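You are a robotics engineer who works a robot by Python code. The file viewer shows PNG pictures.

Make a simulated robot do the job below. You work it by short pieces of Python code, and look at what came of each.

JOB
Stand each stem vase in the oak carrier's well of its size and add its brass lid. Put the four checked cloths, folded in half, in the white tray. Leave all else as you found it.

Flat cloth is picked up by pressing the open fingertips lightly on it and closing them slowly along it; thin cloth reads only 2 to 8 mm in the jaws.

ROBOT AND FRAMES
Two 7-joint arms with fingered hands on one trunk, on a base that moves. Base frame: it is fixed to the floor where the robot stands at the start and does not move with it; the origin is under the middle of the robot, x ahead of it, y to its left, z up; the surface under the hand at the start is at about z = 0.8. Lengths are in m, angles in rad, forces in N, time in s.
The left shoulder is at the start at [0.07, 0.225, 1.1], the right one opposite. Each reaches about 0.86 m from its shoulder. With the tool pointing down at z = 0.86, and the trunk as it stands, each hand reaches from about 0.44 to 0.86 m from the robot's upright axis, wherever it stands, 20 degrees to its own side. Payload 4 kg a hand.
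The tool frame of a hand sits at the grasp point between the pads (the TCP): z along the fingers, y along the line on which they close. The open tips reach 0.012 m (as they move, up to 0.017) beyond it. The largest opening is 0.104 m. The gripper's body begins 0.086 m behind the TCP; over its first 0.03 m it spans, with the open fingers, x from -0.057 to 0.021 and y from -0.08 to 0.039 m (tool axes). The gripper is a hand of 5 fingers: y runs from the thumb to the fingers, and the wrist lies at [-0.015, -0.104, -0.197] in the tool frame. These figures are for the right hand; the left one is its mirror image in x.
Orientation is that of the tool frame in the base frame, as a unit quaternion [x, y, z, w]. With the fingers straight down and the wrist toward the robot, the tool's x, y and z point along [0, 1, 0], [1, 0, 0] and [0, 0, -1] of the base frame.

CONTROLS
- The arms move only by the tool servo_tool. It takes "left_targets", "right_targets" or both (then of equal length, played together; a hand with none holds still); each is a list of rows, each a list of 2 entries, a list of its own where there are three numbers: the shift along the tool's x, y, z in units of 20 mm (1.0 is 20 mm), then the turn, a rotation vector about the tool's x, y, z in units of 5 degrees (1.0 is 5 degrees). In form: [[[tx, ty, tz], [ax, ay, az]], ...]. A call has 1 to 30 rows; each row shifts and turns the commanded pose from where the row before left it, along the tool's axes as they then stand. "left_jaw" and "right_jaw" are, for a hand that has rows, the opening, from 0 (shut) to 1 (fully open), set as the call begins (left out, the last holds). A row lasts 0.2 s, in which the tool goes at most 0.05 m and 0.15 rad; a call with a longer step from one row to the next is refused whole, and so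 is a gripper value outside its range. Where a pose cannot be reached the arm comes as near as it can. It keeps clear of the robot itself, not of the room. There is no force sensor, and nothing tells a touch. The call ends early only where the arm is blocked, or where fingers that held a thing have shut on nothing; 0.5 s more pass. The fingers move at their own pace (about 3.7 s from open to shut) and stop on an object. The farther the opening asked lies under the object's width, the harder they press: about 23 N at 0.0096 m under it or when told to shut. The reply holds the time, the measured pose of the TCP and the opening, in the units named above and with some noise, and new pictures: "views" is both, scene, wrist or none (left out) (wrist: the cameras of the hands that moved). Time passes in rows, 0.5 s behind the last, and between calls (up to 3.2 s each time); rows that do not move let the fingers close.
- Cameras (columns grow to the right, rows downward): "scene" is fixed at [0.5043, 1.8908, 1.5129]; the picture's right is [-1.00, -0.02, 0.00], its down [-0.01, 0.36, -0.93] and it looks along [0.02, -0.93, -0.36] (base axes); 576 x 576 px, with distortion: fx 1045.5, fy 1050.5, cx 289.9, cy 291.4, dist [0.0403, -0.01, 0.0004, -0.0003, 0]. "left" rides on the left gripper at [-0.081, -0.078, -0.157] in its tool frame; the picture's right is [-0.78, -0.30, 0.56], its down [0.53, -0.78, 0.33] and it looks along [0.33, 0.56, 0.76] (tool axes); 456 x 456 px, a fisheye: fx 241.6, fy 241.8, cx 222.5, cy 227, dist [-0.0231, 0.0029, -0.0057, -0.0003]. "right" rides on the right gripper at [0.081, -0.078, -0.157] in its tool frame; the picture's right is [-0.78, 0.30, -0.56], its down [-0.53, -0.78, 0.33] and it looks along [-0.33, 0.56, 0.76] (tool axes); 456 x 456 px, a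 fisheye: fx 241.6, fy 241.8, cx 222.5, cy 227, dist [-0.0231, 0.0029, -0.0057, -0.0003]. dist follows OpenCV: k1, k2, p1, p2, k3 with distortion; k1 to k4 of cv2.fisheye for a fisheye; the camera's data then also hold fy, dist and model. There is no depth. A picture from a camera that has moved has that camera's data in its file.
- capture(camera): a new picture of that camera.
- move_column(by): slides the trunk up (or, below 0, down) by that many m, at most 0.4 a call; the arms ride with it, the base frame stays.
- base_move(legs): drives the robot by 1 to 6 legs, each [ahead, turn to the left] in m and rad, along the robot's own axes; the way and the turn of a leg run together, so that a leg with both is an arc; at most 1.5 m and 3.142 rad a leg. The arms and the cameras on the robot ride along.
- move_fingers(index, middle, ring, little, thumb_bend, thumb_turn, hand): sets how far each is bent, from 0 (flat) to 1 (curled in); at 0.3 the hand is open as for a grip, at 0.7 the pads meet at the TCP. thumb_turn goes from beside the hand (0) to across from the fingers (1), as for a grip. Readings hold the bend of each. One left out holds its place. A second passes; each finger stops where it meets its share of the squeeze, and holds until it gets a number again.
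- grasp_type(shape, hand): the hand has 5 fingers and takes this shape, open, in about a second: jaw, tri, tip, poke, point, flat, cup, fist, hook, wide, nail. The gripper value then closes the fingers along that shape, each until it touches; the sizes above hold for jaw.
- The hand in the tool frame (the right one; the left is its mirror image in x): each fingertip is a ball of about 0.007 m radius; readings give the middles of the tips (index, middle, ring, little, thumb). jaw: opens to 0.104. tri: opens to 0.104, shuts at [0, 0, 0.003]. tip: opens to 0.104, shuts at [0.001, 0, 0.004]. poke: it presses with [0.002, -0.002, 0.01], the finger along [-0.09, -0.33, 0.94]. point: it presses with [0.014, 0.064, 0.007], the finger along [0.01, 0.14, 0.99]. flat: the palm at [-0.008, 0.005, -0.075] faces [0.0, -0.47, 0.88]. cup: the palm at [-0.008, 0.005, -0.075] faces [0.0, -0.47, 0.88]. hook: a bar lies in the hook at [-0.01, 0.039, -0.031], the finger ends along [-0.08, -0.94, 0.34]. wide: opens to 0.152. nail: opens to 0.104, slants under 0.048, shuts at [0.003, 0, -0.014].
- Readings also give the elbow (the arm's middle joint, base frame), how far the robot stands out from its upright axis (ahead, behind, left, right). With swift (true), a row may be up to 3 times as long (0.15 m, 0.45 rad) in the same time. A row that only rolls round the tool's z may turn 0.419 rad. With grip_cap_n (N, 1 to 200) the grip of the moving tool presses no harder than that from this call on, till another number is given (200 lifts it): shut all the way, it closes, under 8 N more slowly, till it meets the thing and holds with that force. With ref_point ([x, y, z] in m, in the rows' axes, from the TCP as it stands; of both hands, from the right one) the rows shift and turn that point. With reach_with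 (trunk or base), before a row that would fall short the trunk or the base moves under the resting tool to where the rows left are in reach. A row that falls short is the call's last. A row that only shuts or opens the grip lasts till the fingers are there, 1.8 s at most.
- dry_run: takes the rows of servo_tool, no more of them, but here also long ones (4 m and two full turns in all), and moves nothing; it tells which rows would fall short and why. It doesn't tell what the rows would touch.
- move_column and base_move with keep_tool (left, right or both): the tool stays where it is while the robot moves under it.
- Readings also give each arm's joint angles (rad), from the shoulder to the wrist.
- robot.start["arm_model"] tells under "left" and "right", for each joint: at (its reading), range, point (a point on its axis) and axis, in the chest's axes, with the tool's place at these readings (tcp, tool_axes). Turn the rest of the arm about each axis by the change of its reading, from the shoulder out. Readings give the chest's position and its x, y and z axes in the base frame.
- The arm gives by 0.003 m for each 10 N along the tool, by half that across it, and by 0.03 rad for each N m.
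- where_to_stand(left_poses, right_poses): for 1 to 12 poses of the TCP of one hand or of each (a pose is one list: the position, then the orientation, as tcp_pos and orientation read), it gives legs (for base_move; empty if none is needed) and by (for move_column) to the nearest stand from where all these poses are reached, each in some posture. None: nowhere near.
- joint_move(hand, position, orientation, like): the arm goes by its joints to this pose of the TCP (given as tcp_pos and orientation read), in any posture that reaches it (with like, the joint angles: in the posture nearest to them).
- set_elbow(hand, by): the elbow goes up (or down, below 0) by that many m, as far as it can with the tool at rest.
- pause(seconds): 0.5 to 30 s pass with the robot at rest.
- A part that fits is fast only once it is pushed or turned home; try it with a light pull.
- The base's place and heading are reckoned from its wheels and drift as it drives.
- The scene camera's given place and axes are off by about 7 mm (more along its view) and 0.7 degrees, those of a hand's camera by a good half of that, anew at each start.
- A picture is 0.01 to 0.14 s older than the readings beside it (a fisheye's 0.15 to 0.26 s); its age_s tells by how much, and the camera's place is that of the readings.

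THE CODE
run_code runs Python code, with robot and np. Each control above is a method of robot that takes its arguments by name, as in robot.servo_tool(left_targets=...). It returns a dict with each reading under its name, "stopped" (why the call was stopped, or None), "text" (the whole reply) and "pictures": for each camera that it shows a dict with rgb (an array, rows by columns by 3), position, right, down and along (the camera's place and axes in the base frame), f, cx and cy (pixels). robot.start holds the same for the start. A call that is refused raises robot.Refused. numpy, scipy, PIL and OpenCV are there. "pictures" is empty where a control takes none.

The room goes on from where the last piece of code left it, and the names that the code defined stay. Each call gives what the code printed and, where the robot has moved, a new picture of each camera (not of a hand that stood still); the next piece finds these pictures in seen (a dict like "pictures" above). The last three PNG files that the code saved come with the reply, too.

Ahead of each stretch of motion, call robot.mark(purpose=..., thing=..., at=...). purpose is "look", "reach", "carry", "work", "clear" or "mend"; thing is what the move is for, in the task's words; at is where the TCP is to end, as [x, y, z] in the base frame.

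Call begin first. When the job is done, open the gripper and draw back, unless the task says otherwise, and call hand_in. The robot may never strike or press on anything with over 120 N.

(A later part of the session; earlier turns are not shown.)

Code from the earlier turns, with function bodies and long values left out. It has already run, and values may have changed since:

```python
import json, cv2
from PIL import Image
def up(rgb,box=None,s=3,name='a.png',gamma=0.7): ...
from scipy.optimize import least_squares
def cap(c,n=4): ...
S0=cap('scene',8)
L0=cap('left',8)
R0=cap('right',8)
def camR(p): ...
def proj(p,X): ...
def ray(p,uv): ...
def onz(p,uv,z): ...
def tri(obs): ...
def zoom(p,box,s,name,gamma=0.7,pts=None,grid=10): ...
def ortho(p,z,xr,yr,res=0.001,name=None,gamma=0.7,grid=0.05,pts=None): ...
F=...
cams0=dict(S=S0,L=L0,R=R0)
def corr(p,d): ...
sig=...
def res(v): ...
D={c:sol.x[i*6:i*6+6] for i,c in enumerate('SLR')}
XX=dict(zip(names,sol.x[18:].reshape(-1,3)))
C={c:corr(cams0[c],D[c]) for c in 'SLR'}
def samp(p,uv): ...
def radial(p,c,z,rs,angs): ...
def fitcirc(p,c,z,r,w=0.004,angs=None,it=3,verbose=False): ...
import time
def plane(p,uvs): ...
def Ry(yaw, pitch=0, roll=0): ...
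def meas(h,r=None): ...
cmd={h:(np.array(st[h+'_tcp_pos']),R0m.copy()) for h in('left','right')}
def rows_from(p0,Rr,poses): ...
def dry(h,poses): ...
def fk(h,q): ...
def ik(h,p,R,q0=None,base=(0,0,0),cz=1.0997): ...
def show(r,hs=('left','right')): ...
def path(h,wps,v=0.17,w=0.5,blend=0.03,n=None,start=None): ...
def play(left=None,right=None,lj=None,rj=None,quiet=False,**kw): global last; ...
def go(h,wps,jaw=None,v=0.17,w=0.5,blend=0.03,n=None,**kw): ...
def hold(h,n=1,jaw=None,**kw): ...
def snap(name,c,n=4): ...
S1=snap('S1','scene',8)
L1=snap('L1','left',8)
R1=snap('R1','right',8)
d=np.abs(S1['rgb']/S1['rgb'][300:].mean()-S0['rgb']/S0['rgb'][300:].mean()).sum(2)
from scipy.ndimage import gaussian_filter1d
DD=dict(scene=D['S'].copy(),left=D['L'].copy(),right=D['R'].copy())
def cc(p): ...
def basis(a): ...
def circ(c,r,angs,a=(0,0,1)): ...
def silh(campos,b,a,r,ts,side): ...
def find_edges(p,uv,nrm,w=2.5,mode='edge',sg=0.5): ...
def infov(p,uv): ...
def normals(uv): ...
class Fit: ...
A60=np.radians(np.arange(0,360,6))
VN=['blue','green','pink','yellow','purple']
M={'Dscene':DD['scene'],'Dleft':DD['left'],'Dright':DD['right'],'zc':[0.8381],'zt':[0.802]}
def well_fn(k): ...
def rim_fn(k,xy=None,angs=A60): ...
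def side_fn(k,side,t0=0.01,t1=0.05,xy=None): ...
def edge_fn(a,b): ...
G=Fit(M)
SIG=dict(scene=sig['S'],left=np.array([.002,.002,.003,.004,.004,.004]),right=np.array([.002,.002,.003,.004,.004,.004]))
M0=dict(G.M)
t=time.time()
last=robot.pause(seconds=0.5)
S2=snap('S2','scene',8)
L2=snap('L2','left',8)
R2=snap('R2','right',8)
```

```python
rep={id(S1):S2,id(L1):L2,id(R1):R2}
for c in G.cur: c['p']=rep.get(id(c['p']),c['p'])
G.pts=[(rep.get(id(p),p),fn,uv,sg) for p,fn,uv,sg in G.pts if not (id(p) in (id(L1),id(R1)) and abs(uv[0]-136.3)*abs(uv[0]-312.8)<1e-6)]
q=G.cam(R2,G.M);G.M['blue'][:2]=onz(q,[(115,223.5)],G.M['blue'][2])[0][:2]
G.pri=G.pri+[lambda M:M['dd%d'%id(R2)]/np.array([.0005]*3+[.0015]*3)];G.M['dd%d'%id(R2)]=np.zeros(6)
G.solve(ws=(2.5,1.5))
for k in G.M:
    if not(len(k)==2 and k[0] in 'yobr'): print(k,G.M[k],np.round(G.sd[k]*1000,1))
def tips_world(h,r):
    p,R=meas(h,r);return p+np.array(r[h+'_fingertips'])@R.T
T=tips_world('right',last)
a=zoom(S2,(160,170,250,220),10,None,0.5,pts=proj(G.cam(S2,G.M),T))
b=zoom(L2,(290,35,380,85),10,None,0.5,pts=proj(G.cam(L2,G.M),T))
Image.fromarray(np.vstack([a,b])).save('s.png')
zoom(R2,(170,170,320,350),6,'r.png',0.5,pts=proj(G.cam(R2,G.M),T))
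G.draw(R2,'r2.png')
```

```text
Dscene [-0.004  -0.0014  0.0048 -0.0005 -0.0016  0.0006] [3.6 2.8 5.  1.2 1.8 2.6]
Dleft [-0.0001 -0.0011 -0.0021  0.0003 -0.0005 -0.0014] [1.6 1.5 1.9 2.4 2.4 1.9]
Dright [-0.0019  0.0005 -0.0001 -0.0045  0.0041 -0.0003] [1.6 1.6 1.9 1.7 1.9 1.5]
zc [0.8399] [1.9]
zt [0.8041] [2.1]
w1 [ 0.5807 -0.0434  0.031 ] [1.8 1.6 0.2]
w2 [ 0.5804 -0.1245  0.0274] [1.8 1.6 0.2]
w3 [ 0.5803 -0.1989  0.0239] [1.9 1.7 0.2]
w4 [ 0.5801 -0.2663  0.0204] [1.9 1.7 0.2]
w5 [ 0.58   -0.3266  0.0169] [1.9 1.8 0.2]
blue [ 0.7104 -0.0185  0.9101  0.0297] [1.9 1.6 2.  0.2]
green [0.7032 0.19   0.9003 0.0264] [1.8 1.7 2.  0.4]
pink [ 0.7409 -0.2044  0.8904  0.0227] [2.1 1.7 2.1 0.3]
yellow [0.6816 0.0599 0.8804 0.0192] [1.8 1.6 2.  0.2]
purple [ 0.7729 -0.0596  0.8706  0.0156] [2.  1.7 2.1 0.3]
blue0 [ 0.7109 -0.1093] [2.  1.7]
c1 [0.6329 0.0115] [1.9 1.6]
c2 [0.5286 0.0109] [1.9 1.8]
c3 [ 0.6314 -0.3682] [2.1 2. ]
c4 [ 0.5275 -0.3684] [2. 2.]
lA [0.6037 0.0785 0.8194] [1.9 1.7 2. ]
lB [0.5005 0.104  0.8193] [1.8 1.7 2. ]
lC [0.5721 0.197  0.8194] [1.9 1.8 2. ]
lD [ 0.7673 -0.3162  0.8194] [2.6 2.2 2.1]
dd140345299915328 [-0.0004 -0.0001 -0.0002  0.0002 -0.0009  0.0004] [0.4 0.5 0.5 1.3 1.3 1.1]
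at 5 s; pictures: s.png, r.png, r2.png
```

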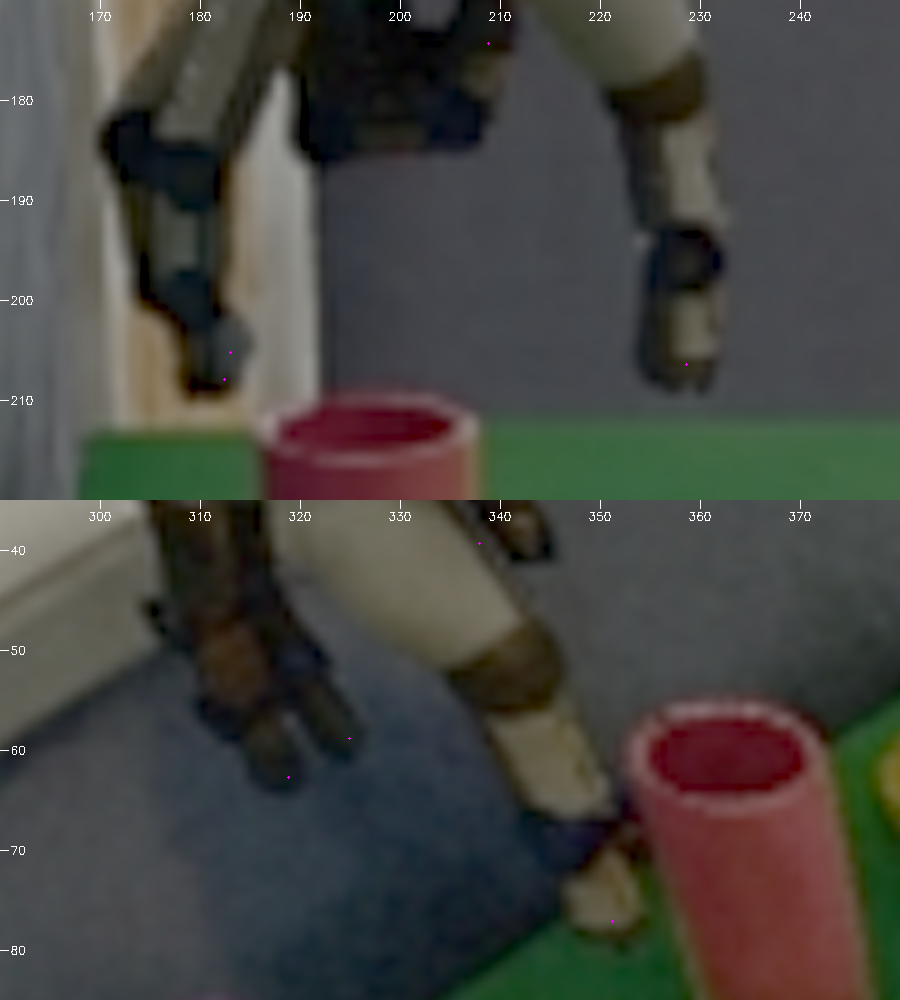

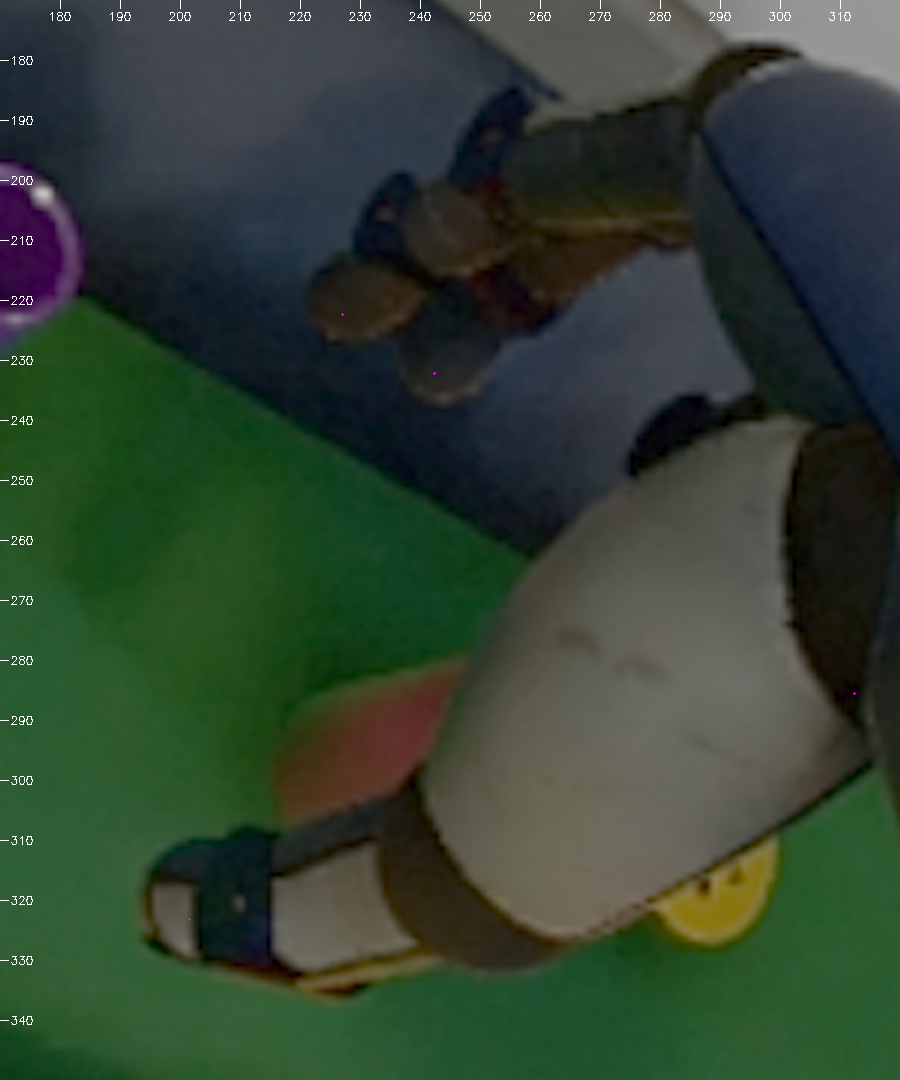

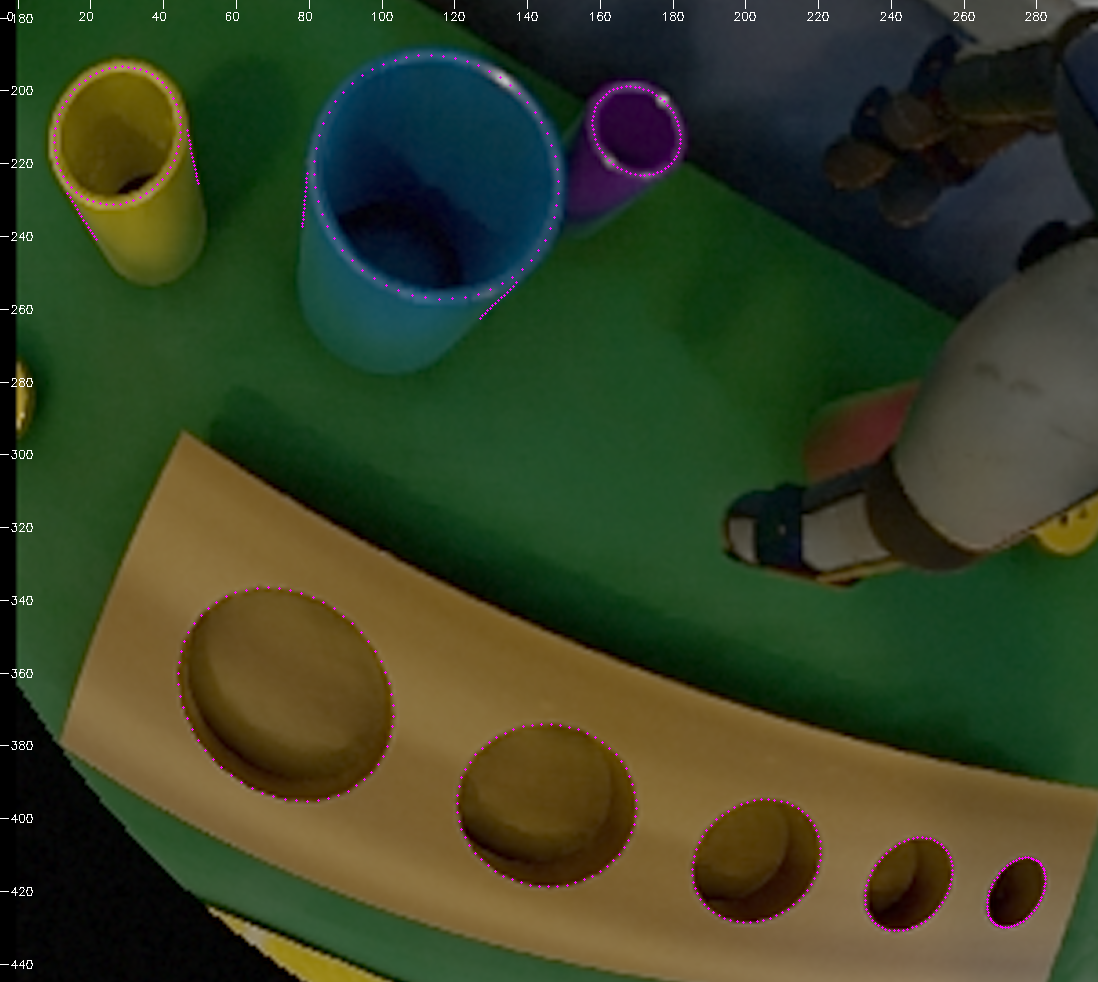

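```python
TL=tips_world('left',last)
a=zoom(S2,(300,160,410,205),10,None,0.5,pts=proj(G.cam(S2,G.M),TL))
b=zoom(L2,(150,190,260,250),10,None,0.5,pts=proj(G.cam(L2,G.M),TL))
c=zoom(L2,(190,310,300,360),10,None,0.5,pts=proj(G.cam(L2,G.M),TL))
Image.fromarray(np.vstack([a,b,c])).save('s.png')
print(proj(G.cam(S2,G.M),TL),proj(G.cam(L2,G.M),TL))
```

```text
[[319.6608 188.6029]
 [319.1459 191.6618]
 [318.2814 191.703 ]
 [320.5876 182.9479]
 [389.0767 188.7317]] [[212.4975 216.914 ]
 [198.7505 226.2673]
 [183.0217 232.5328]
 [159.8487 237.204 ]
 [249.9679 341.5775]]
at 5 s; pictures: s.png
```

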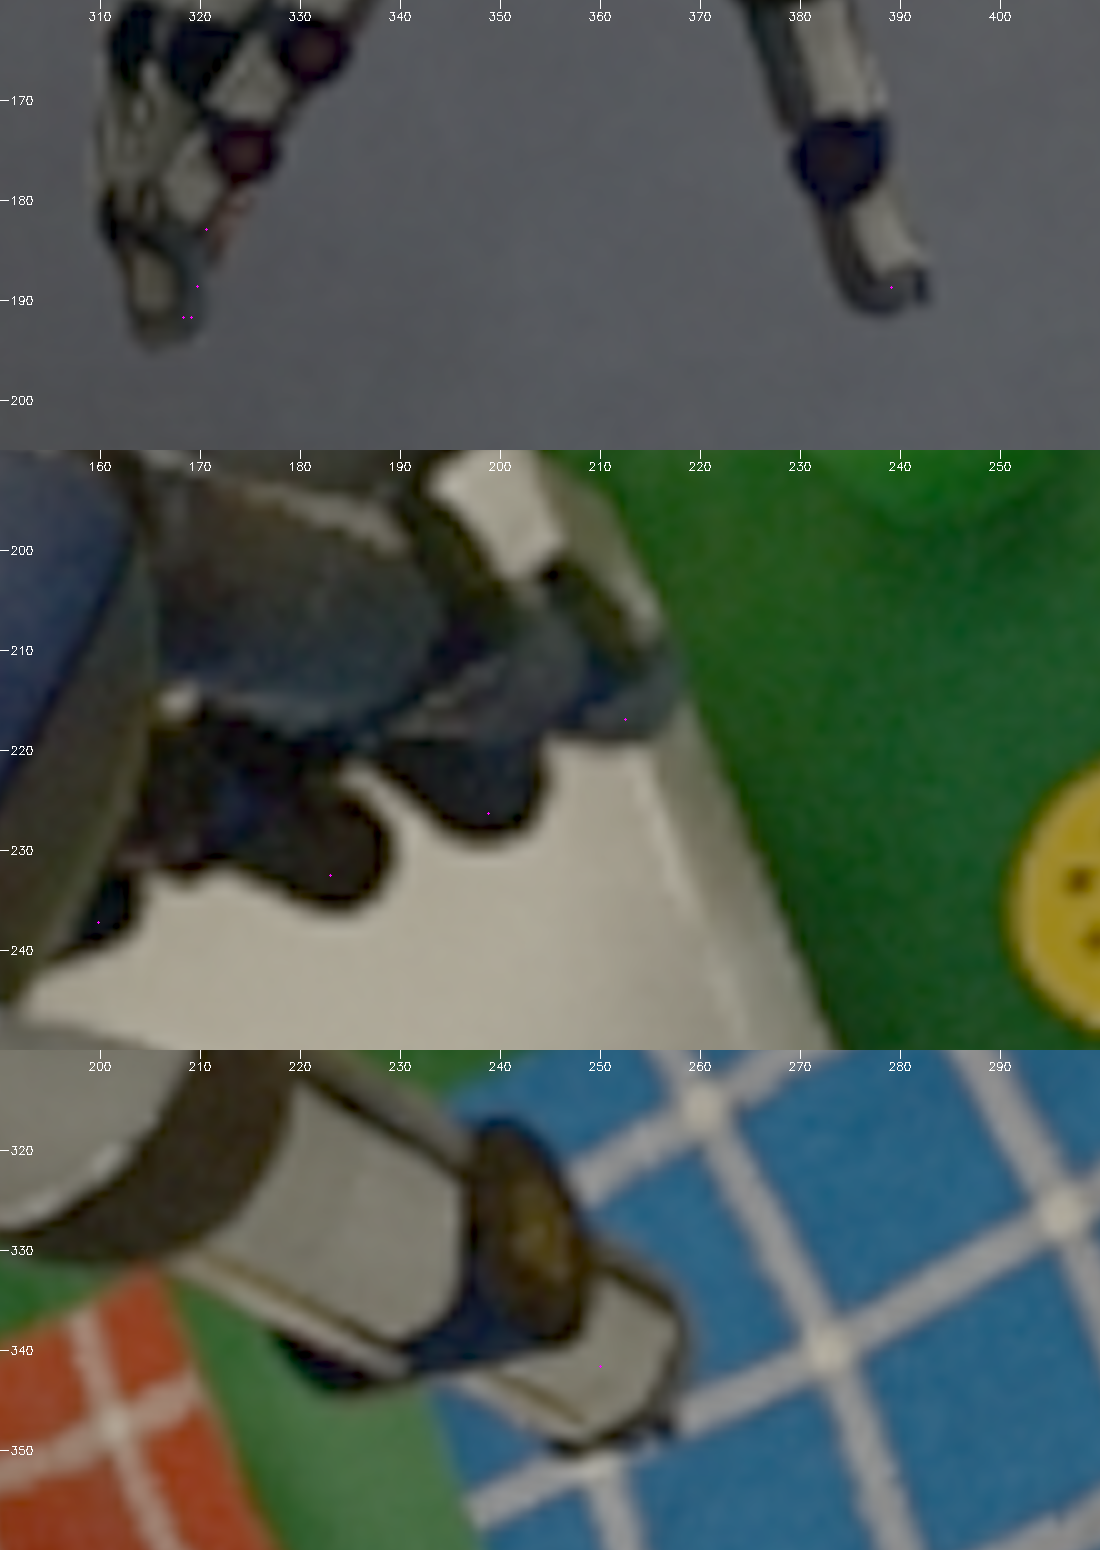

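```python
G.M['tipo']=np.zeros(2)
def tip_fn(X,sgn): return lambda M:X+np.array([sgn*M['tipo'][0],0,M['tipo'][1]])
for p,X,sg,uv,s_ in((R2,T[0],1,(228.5,219.8),1.2),(R2,T[1],1,(244.5,229.5),1.2),(R2,T[4],-1,(203,320.3),1.5),
  (L2,T[0],1,(317.3,61),.7),(L2,T[1],1,(323.6,57.6),.7),(L2,T[4],-1,(350.2,75.5),.7),(S2,T[0],1,(181.3,205.8),.7),(S2,T[4],-1,(227.6,205.6),.7),
  (L2,TL[0],1,(211,212.3),1.5),(L2,TL[1],1,(197.7,223),1.2),(L2,TL[2],1,(182.8,229.4),1.2),(L2,TL[4],-1,(249.5,340.5),1.5),(S2,TL[1],1,(317,190.5),.7),(S2,TL[4],-1,(388.3,187.3),.7)):
    G.pts.append((p,tip_fn(X,sg),np.array(uv),s_))
G.pri.append(lambda M:M['tipo']/0.001)
G.solve(ws=(1.5,))
for k in G.M:
    if not(len(k)==2 and k[0] in 'yobr'): print(k,G.M[k],np.round(G.sd[k]*1000,1))
for c in DD: DD[c]=G.M['D'+c]
W=G.M
# table height and well depth from visible floor edges
for z in(0.816,0.818,0.820,0.822):
    pass
pts=np.vstack([proj(G.cam(R2,W),circ([*W[k][:2],W['zc'][0]-0.02],W[k][2],A60)) for k in('w1','w2','w3','w4')]+[proj(G.cam(R2,W),circ([*W[k][:2],W[k][2]-h],W[k][3]-0.001,A60)) for k,h in(('blue',.107),('yellow',.077))])
zoom(R2,(0,190,290,450),4.5,'r.png',0.55,pts=pts)
print(onz(G.cam(S2,W),[(243.3,288.7),(297.3,288.9)],0.80),onz(G.cam(S2,W),[(243.3,288.7),(297.3,288.9)],0.803))
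```

```text
Dscene [-0.003   0.0002  0.003  -0.0006 -0.0009 -0.    ] [2.9 2.3 4.  1.1 1.5 2.1]
Dleft [ 0.0002  0.0009 -0.0022 -0.0007  0.0012 -0.0002] [0.9 0.8 1.  2.  2.1 1.3]
Dright [-0.0031  0.0025 -0.0003 -0.0055  0.003  -0.0002] [0.9 0.8 1.  1.6 1.8 1.4]
zc [0.8382] [1.1]
zt [0.8027] [1.4]
w1 [ 0.5784 -0.0431  0.031 ] [0.5 0.6 0.2]
w2 [ 0.5781 -0.1244  0.0275] [0.5 0.6 0.2]
w3 [ 0.5779 -0.1989  0.0239] [0.6 0.7 0.2]
w4 [ 0.5777 -0.2663  0.0204] [0.6 0.8 0.2]
w5 [ 0.5775 -0.3266  0.0169] [0.7 0.9 0.2]
blue [ 0.7084 -0.0183  0.9083  0.0298] [0.7 0.6 1.1 0.2]
green [0.7012 0.1904 0.8986 0.0264] [0.8 0.7 1.2 0.3]
pink [ 0.7386 -0.2044  0.8886  0.0227] [0.9 0.8 1.2 0.3]
yellow [0.6795 0.0602 0.8786 0.0193] [0.6 0.6 1.1 0.2]
purple [ 0.7708 -0.0595  0.8688  0.0156] [0.7 0.6 1.2 0.3]
blue0 [ 0.7087 -0.1092] [0.9 0.8]
c1 [0.6306 0.0118] [0.7 0.7]
c2 [0.5263 0.0112] [0.8 1.1]
c3 [ 0.6289 -0.3681] [1.  1.3]
c4 [ 0.525  -0.3684] [0.9 1.2]
lA [0.6014 0.0789 0.8177] [0.8 0.9 1.2]
lB [0.4981 0.1046 0.8176] [0.8 1.  1.2]
lC [0.5699 0.1975 0.8177] [0.9 1.1 1.2]
lD [ 0.7646 -0.3161  0.8177] [1.7 1.4 1.3]
dd140345299915328 [-0.0004 -0.0002 -0.0001  0.0005 -0.0009  0.0009] [0.4 0.4 0.4 1.2 1.2 1.1]
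tipo [0.0006 0.0006] [0.4 0.9]
[[0.6308 0.0058 0.8   ]
 [0.5267 0.0052 0.8   ]] [[0.6302 0.0138 0.803 ]
 [0.5267 0.0131 0.803 ]]
at 5 s; pictures: r.png
```

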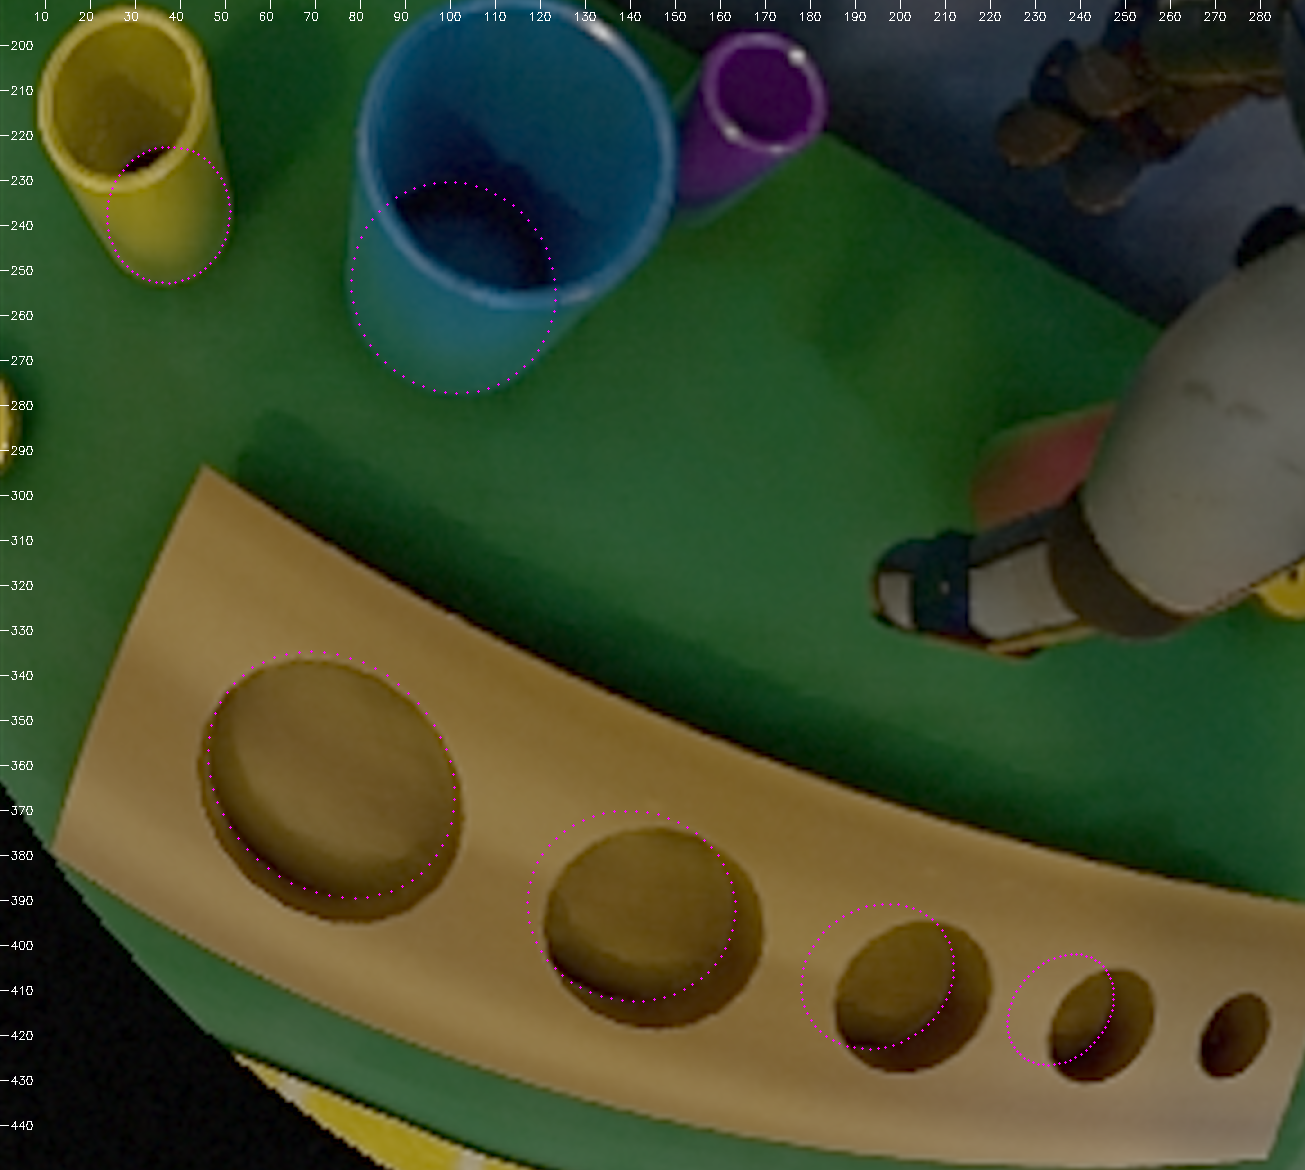

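```python
robot.mark(purpose='reach',thing='blue stem vase',at=[0.7083,-0.0184,0.892])
go('right',[((0.7083,-0.0184,0.93),None),((0.7083,-0.0184,0.892),None)],v=0.12,blend=0.02)
R3=snap('R3','right',6);S3=snap('S3','scene',6);L3=snap('L3','left',6)
ZT=0.802
HT={n:W[n][2]-ZT for n in VN};RV={n:W[n][3] for n in VN}
def axis_of(v): return np.array([v[0],v[1],1.])/np.sqrt(1+v[0]**2+v[1]**2)
def vase_curves(Fi,p,n,key='v',rim=True,bottom=True,sides=(-1,1),t=(0.06,0.9),sig=1.0,mode='edge'):
    # model: key = bottom centre, key+'a' = lean (dx/dz, dy/dz)
    H=HT[n]
    if rim: Fi.add(p,lambda M,cp:circ(M[key]+H*axis_of(M[key+'a']),RV[n]-0.0013,A60,axis_of(M[key+'a'])),'ridge',1.6*sig,tag=p['cam']+' rim')
    for sd in sides: Fi.add(p,(lambda sd:lambda M,cp:silh(cp,M[key],axis_of(M[key+'a']),RV[n]+M.get('dr'+p['cam'],[0])[0],np.linspace(t[0]*H,t[1]*H,24),sd))(sd),mode,sig,tag=p['cam']+' side')
    if bottom:
        def fn(M,cp):
            d=cp-M[key];a0=np.arctan2(d[1],d[0]);return circ(M[key]+0.001*axis_of(M[key+'a']),RV[n]+M.get('dr'+p['cam'],[0])[0]-0.0003,a0+np.radians(np.linspace(-60,60,24)),axis_of(M[key+'a']))
        Fi.add(p,fn,mode,1.5*sig,tag=p['cam']+' bottom')
def fit_vase(n,b0,views,lean0=(0,0),zsig=0.0005,lsig=0.03,ws=(3,2,1.5),draw=True):
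    Fi=Fit({'v':b0,'va':lean0})
    for p,kw in views:
        Fi.M['dr'+p['cam']]=np.zeros(1);vase_curves(Fi,p,n,**kw)
        Fi.pri.append((lambda c:lambda M:M['dr'+c]/0.0005)(p['cam']))
    Fi.pri+=[lambda M:(M['v'][2]-b0[2])/zsig,lambda M:(M['va']-np.array(lean0))/lsig]
    Fi.solve(ws=ws)
    print(n,'bottom',Fi.M['v'],'lean',Fi.M['va'],'top',Fi.M['v']+HT[n]*axis_of(Fi.M['va']),'sd',np.round(Fi.sd['v']*1000,2),Fi.sd['va'],{k:np.round(v*1000,2) for k,v in Fi.M.items() if k[:2]=='dr'})
    if draw:
        ims=[]
        for p,kw in views:
            q=Fi.cam(p,Fi.M);u=proj(q,np.vstack([Fi.M['v'],Fi.M['v']+[0,0,HT[n]]]));c=u.mean(0);hw=max(40,np.abs(u-c).max()+(0.05*p['f']/np.linalg.norm(q['position']-Fi.M['v'])))
            hw=int(hw);c=c.astype(int);im=Fi.draw(p,None,(c[0]-hw,c[1]-hw,c[0]+hw,c[1]+hw),700/(2*hw));ims.append(cv2.resize(im,(700,700)))
        Image.fromarray(np.hstack(ims)).save('v.png')
    return Fi
Fi=fit_vase('blue',np.r_[W['blue'][:2],ZT],[(R3,{}),(L3,{})])
```

```text
t 6.8 stopped None chest [0.0002, 0.0002, 1.0988]
right tcp [ 0.709  -0.0183  0.8922] err mm [0.7 0.1 0.2] rot err deg [ 0.  0. -0.] gap 0.0777 bend [0.41, 0.41, 0.95, 0.96, 0.4, 0.99]
   tips [[0.0088, 0.0447, 0.0043], [-0.0093, 0.0455, 0.0041], [-0.025, -0.0063, -0.055], [-0.0362, -0.0085, -0.0622], [0.0003, -0.0462, 0.0032]] elbow [0.394, -0.256, 1.04]
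blue bottom [ 0.708  -0.0179  0.8021] lean [-0.0018 -0.0032] top [ 0.7078 -0.0182  0.9084] sd [0.52 0.46 0.44] [0.0057 0.0051] {'drright': array([0.02]), 'drleft': array([0.01])}
at 7 s; pictures: scene, right, v.png
```

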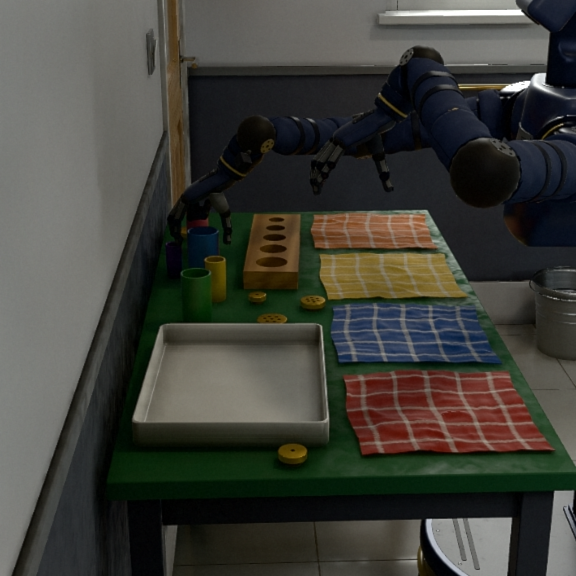

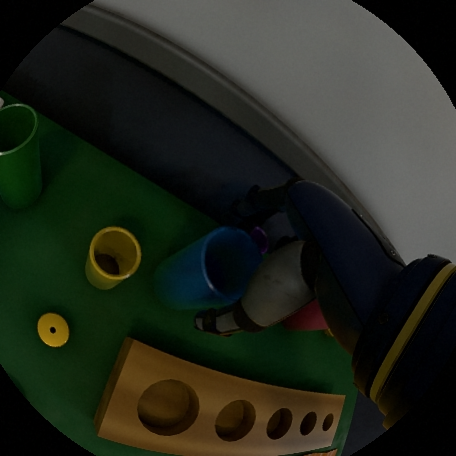

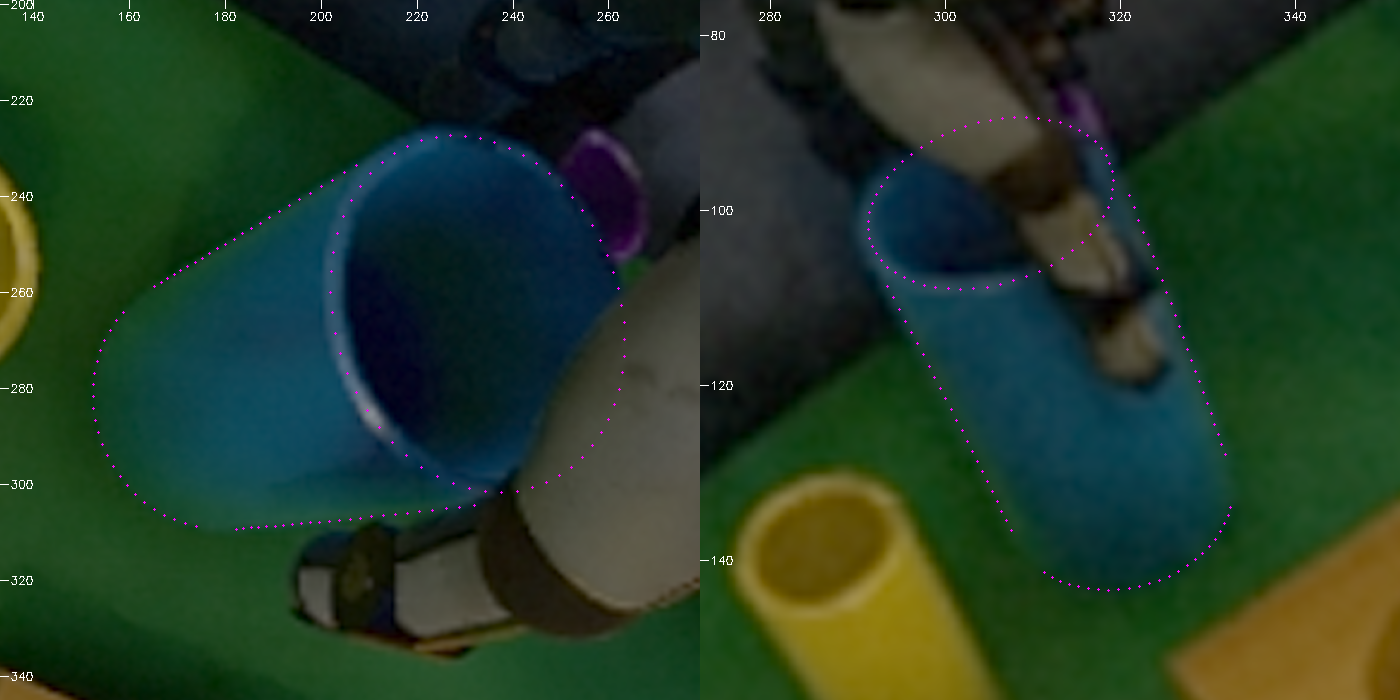

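```python
p,R=cmd['right']
play(right=[(p+[-0.0008,0,0],R)]*5,rj=0.0,grip_cap_n=14)
print(last['text'][:300])
R4=snap('R4','right',6);S4=snap('S4','scene',6);L4=snap('L4','left',6)
Fi=fit_vase('blue',Fi.M['v'],[(R4,{}),(L4,{}),(S4,dict(bottom=False,t=(0.3,0.8)))])
```

```text
t 9.4 stopped None chest [0.0003, 0.0001, 1.0988]
right tcp [ 0.7082 -0.0182  0.8927] err mm [0.7 0.2 0.7] rot err deg [ 0.  0. -0.] gap 0.0519 bend [0.5, 0.51, 1.0, 1.0, 0.49, 1.0]
   tips [[0.0089, 0.0324, 0.0042], [-0.0092, 0.0327, 0.0048], [-0.0248, -0.0057, -0.0635], [-0.0364, -0.0055, -0.0701], [0.0003, -0.036, 0.0029]] elbow [0.394, -0.257, 1.04]
clock: 9.4
left_tcp_pos: [0.4322, 0.1828, 1.0503]
left_orientation: [0.707, 0.707, 0.0, 0.0]
left_finger_gap: 0.1037
left_shape: jaw
left_bend: [0.3, 0.3, 0.3, 0.3, 0.3, 0.97]
left_fingertips: [[-0.0054, 0.0577, 0.0035], [0.012, 0.0587, 0.004], [0.0286, 0.0603, -0.0005], [0.0431, 0.0568, -0.0192], [
blue bottom [ 0.7075 -0.018   0.8022] lean [-0.0033 -0.0022] top [ 0.7071 -0.0183  0.9085] sd [0.49 0.45 0.38] [0.007  0.0055] {'drright': array([-0.03]), 'drleft': array([0.04]), 'drscene': array([-0.11])}
at 9 s; pictures: scene, right
```

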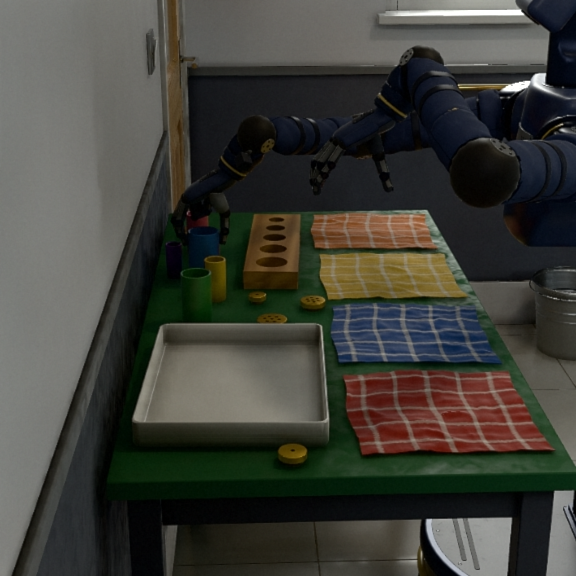

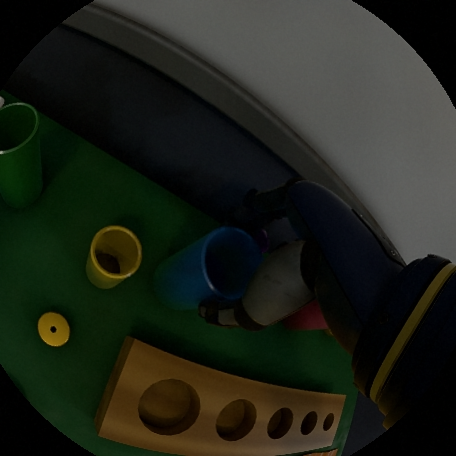

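```python
ZC=W['zc'][0];WELL=dict(zip(VN,['w1','w2','w3','w4','w5']))
def carry_target(h,b,tgt,Rn=None):
    """TCP pose that brings the held point b (now) to tgt, with new orientation Rn"""
    p,R=cmd[h];Rn=R if Rn is None else Rn
    return np.array(tgt)-Rn@(R.T@(np.array(b)-p))
tg=carry_target('right',Fi.M['v'],[*W['w1'][:2],ZC+0.005])
robot.mark(purpose='carry',thing='blue stem vase',at=[tg[0],tg[1],tg[2]-0.026])
p=cmd['right'][0]
go('right',[(p+[0,0,0.06],None),((tg[0],tg[1],p[2]+0.06),None),(tg,None)],v=0.13,blend=0.025)
R5=snap('R5','right',6);S5=snap('S5','scene',6);L5=snap('L5','left',6)
def recal(p,wells,extra=None,sg=(0.001,0.002)):
    """small per-picture pose correction from the wells that are free to see"""
    Fi=Fit({**{k:W[k] for k in('w1','w2','w3','w4','w5','zc')},'dd%d'%id(p):np.zeros(6)})
    for k,angs in wells:
        Fi.add(p,(lambda k,angs:lambda M,cp:circ([M[k][0],M[k][1],M['zc'][0]],M[k][2],angs))(k,A60 if angs is None else np.radians(angs)),sig=1.0,tag=k)
    key='dd%d'%id(p);Fi.pri.append(lambda M:M[key]/np.array([sg[0]]*3+[sg[1]]*3))
    Fi.solve(free=[key],ws=(2.5,1.5));p['dd']=Fi.M[key];print(p['cam'],'dd',np.round(p['dd']*1000,2));return Fi
recal(R5,[('w2',None),('w3',None)])
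Fi=fit_vase('blue',np.r_[W['w1'][:2],ZC+0.005],[(R5,{}),(L5,{}),(S5,dict(bottom=False,t=(0.05,0.7)))],zsig=0.001)
print('well',W['w1'])
Image.open('v.png').save('v5.png')
```

```text
t 12.0 stopped None chest [0.0002, -0.0, 1.1003]
right tcp [ 0.5784 -0.0439  0.9336] err mm [-0.  -0.4  0.6] rot err deg [ 0.    0.   -0.08] gap 0.0519 bend [0.5, 0.51, 1.0, 1.0, 0.49, 1.0]
   tips [[0.0089, 0.0324, 0.0042], [-0.0092, 0.0327, 0.0048], [-0.0247, -0.0034, -0.0666], [-0.0364, -0.0055, -0.0701], [0.0003, -0.036, 0.0029]] elbow [0.374, -0.338, 1.037]
right dd [ 0.17 -0.52  0.02  0.62  0.38 -0.25]
blue bottom [ 0.5784 -0.0442  0.8427] lean [0.0002 0.0011] top [ 0.5784 -0.0441  0.949 ] sd [0.38 0.45 0.53] [0.0054 0.0051] {'drright': array([0.05]), 'drleft': array([0.02]), 'drscene': array([-0.68])}
well [ 0.5784 -0.0431  0.031 ]
at 12 s; pictures: scene, right
```

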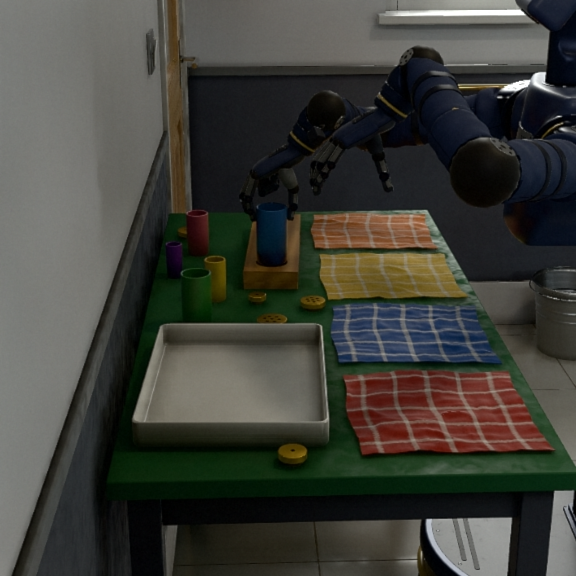

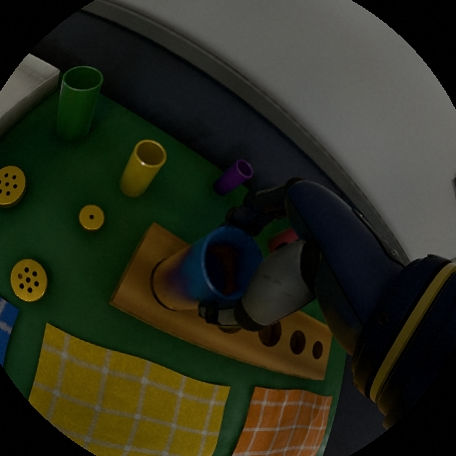

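```python
import os
print(os.getcwd(),[(f,os.path.getsize(f)) for f in os.listdir('.')][-20:])
pts=lambda p:np.vstack([proj(cc(p),circ([*W['w1'][:2],ZC],W['w1'][2],A60)),proj(cc(p),circ(Fi.M['v'],RV['blue'],A60))])
a=zoom(R5,(130,220,230,320),7,None,0.5,pts=pts(R5));b=zoom(L5,(320,100,420,200),7,None,0.5,pts=pts(L5))
Image.fromarray(np.hstack([a,b])).save('a.png')
```

```text
/workdir/runs/start0 [('now.json', 79), ('.link', 12288), ('r.png', 1043174), ('t.png', 830109), ('.new', 55), ('a.png', 506617), ('.mark', 0), ('s.png', 893341), ('.shown', 4096), ('v.png', 923017), ('d.png', 492156), ('l.png', 352317), ('v5.png', 923017), ('printed.txt', 0), ('r2.png', 780181), ('pics', 12288)]
at 12 s; pictures: a.png
```

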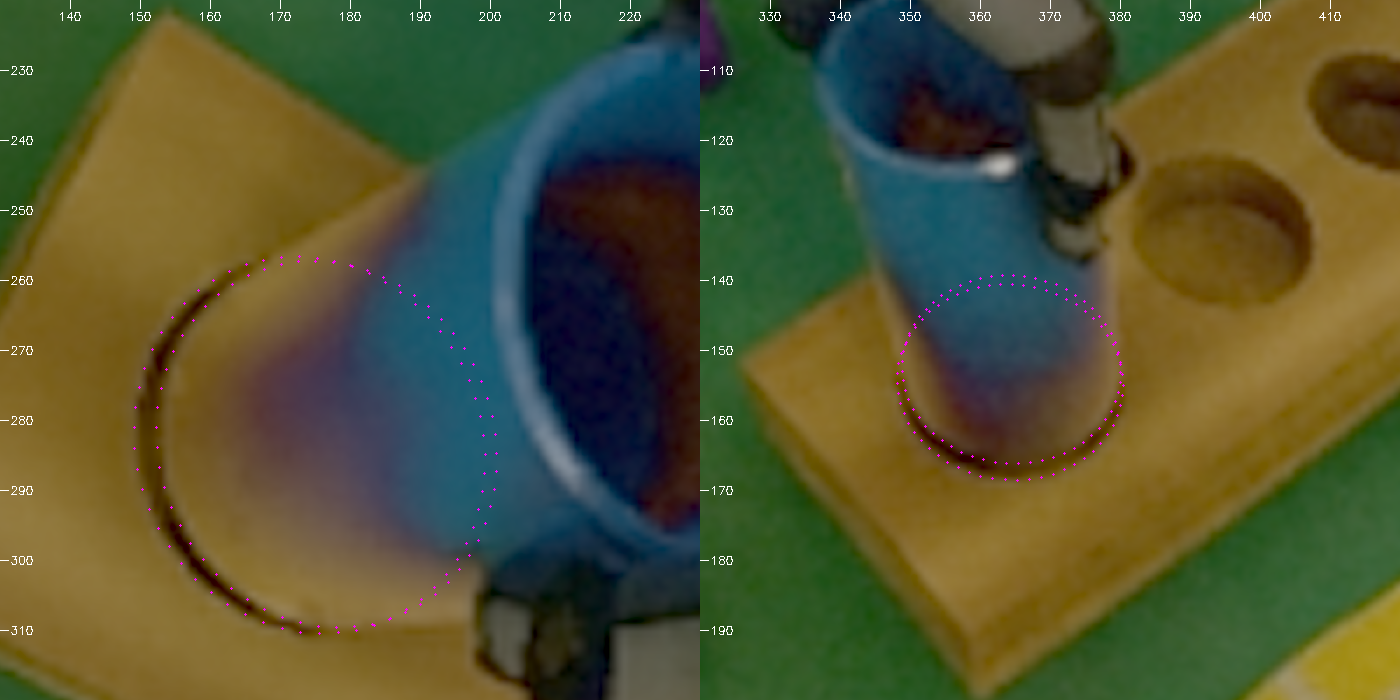

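```python
def insert(h,dxy,depth,Rn=None,v=0.04):
    p,R=cmd[h];d=np.r_[dxy,0];Rn=R if Rn is None else Rn
    a=[(p+d+[0,0,-0.001],Rn),(p+d+[0,0,-0.0025],Rn)]
    b=path(h,[(p+d+[0,0,-depth],None)],v=v,start=a[-1])
    return play(**{h:a+b})
insert('right',[0,0.0009],0.026)
R6=snap('R6','right',6);S6=snap('S6','scene',6);L6=snap('L6','left',6)
recal(R6,[('w3',None),('w4',None)])
Fi=fit_vase('blue',np.r_[W['w1'][:2],ZC-0.0213],[(R6,dict(bottom=False,t=(0.3,0.9))),(L6,dict(bottom=False,t=(0.3,0.9))),(S6,dict(bottom=False,t=(0.3,0.7)))],zsig=0.003)
time.sleep(1.1);Image.open('v.png').save('a.png')
```

```text
t 13.8 stopped None chest [0.0001, -0.0, 1.1004]
right tcp [ 0.579  -0.0428  0.9087] err mm [ 0.6 -0.2  1.7] rot err deg [ 0.08 -0.08 -0.08] gap 0.0519 bend [0.5, 0.51, 1.0, 1.0, 0.49, 1.0]
   tips [[0.0089, 0.0324, 0.0042], [-0.0092, 0.0327, 0.0048], [-0.0247, -0.0034, -0.0666], [-0.0364, -0.0055, -0.0701], [0.0003, -0.036, 0.0029]] elbow [0.371, -0.339, 1.023]
right dd [-0.11 -0.39 -0.03  0.39  0.15 -0.14]
blue bottom [ 0.5807 -0.0445  0.8183] lean [-0.0252  0.0079] top [ 0.578  -0.0436  0.9246] sd [0.61 0.8  0.66] [0.0081 0.0089] {'drright': array([0.45]), 'drleft': array([-0.35]), 'drscene': array([-0.48])}
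at 14 s; pictures: scene, right
```

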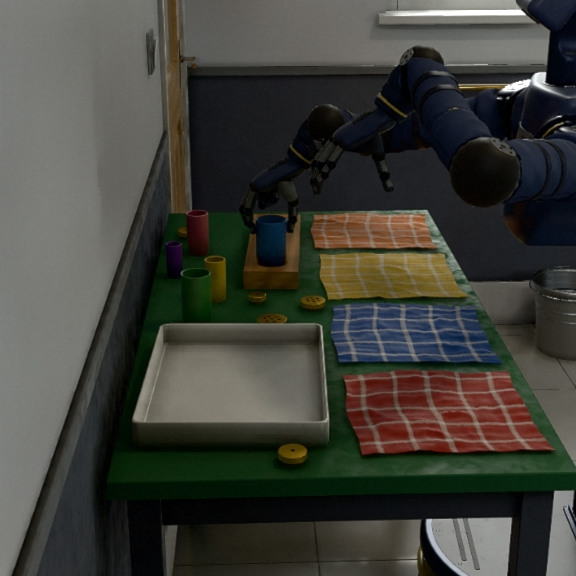

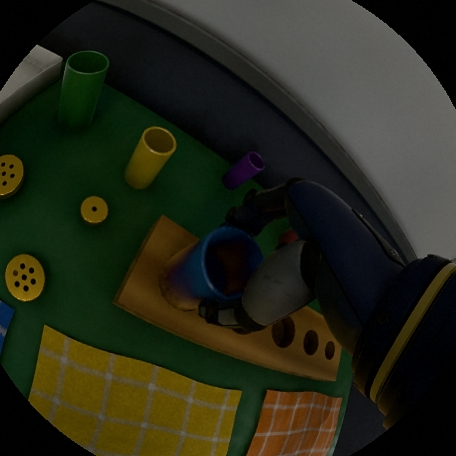

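```python
ZF=ZC-0.020
robot.mark(purpose='clear',thing='blue stem vase',at=[0.578,-0.043,0.96])
p,R=cmd['right']
play(right=[(p,R)],rj=0.70)
robot.mark(purpose='reach',thing='pink stem vase',at=[0.7386,-0.2044,0.873])
pk=W['pink']
go('right',[(p+[0,0,0.058],None),((pk[0]-0.0005,pk[1],0.965),None),((pk[0]-0.0005,pk[1],0.912),None)],blend=0.025)
R7=snap('R7','right',6);S7=snap('S7','scene',6);L7=snap('L7','left',6)
def fit_vase(n,b0,views,lean0=(0,0),zsig=0.0005,lsig=0.03,ws=(3,2,1.5),draw='v.png'):
    Fi=Fit({'v':b0,'va':lean0})
    for p,kw in views:
        Fi.M['dr'+p['cam']]=np.zeros(1);vase_curves(Fi,p,n,**kw)
        Fi.pri.append((lambda c:lambda M:M['dr'+c]/0.0005)(p['cam']))
    Fi.pri+=[lambda M:(M['v'][2]-b0[2])/zsig,lambda M:(M['va']-np.array(lean0))/lsig]
    Fi.solve(ws=ws)
    print(n,'bottom',Fi.M['v'],'lean',Fi.M['va'],'top',Fi.M['v']+HT[n]*axis_of(Fi.M['va']),'sd',np.round(Fi.sd['v']*1000,2),Fi.sd['va'],{k:np.round(v*1000,2) for k,v in Fi.M.items() if k[:2]=='dr'})
    if draw:
        ims=[];sz=min(700,1800//len(views))
        for p,kw in views:
            q=Fi.cam(p,Fi.M);u=proj(q,np.vstack([Fi.M['v'],Fi.M['v']+[0,0,HT[n]]]));c=u.mean(0);hw=max(30,np.abs(u-c).max()+(0.045*p['f']/np.linalg.norm(q['position']-Fi.M['v'])))
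            hw=int(hw);c=c.astype(int);im=Fi.draw(p,None,(c[0]-hw,c[1]-hw,c[0]+hw,c[1]+hw),sz/(2*hw));ims.append(cv2.resize(im,(sz,sz)))
        Image.fromarray(np.hstack(ims)).save(draw)
    return Fi
fit_vase('blue',np.r_[W['w1'][:2],ZF],[(L7,dict(bottom=False,t=(0.3,0.9))),(S7,dict(bottom=False,t=(0.3,0.9)))],zsig=0.003,lsig=0.003,draw='a.png')
Fi=fit_vase('pink',np.r_[pk[:2],ZT],[(R7,{}),(L7,{}),(S7,dict(bottom=False,t=(0.3,0.9)))],lsig=0.002)
zoom(R7,(0,0,456,456),3,'r.png',0.5,grid=20)
```

```text
t 15.3 stopped None chest [0.0002, 0.0001, 1.1003]
right tcp [ 0.5785 -0.0424  0.9077] err mm [0.1 0.2 0.7] rot err deg [ 0.  0. -0.] gap 0.0738 bend [0.42, 0.42, 0.96, 0.97, 0.42, 0.99]
   tips [[0.0091, 0.044, 0.0041], [-0.0095, 0.0429, 0.0046], [-0.0245, -0.0068, -0.0556], [-0.0373, -0.0078, -0.063], [0.0, -0.0446, 0.0029]] elbow [0.371, -0.339, 1.023]
t 18.1 stopped None chest [0.0003, 0.0001, 1.1001]
right tcp [ 0.739  -0.2051  0.9126] err mm [ 0.9 -0.7  0.6] rot err deg [ 0.  0. -0.] gap 0.0739 bend [0.42, 0.42, 0.95, 0.96, 0.42, 0.99]
   tips [[0.0091, 0.044, 0.0041], [-0.0095, 0.0429, 0.0046], [-0.0244, -0.0069, -0.0546], [-0.0367, -0.0088, -0.0619], [0.0, -0.0446, 0.0029]] elbow [0.366, -0.363, 1.048]
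blue bottom [ 0.5778 -0.0432  0.8179] lean [-0.0006  0.0002] top [ 0.5777 -0.0432  0.9242] sd [0.37 0.58 0.63] [0.0029 0.003 ] {'drleft': array([-0.79]), 'drscene': array([-0.66])}
pink bottom [ 0.7393 -0.2048  0.8019] lean [-0.0002 -0.0002] top [ 0.7392 -0.2048  0.8884] sd [0.26 0.29 0.36] [0.0019 0.0019] {'drright': array([-0.02]), 'drleft': array([0.2]), 'drscene': array([0.08])}
at 18 s; pictures: scene, right, a.png, v.png, r.png
```

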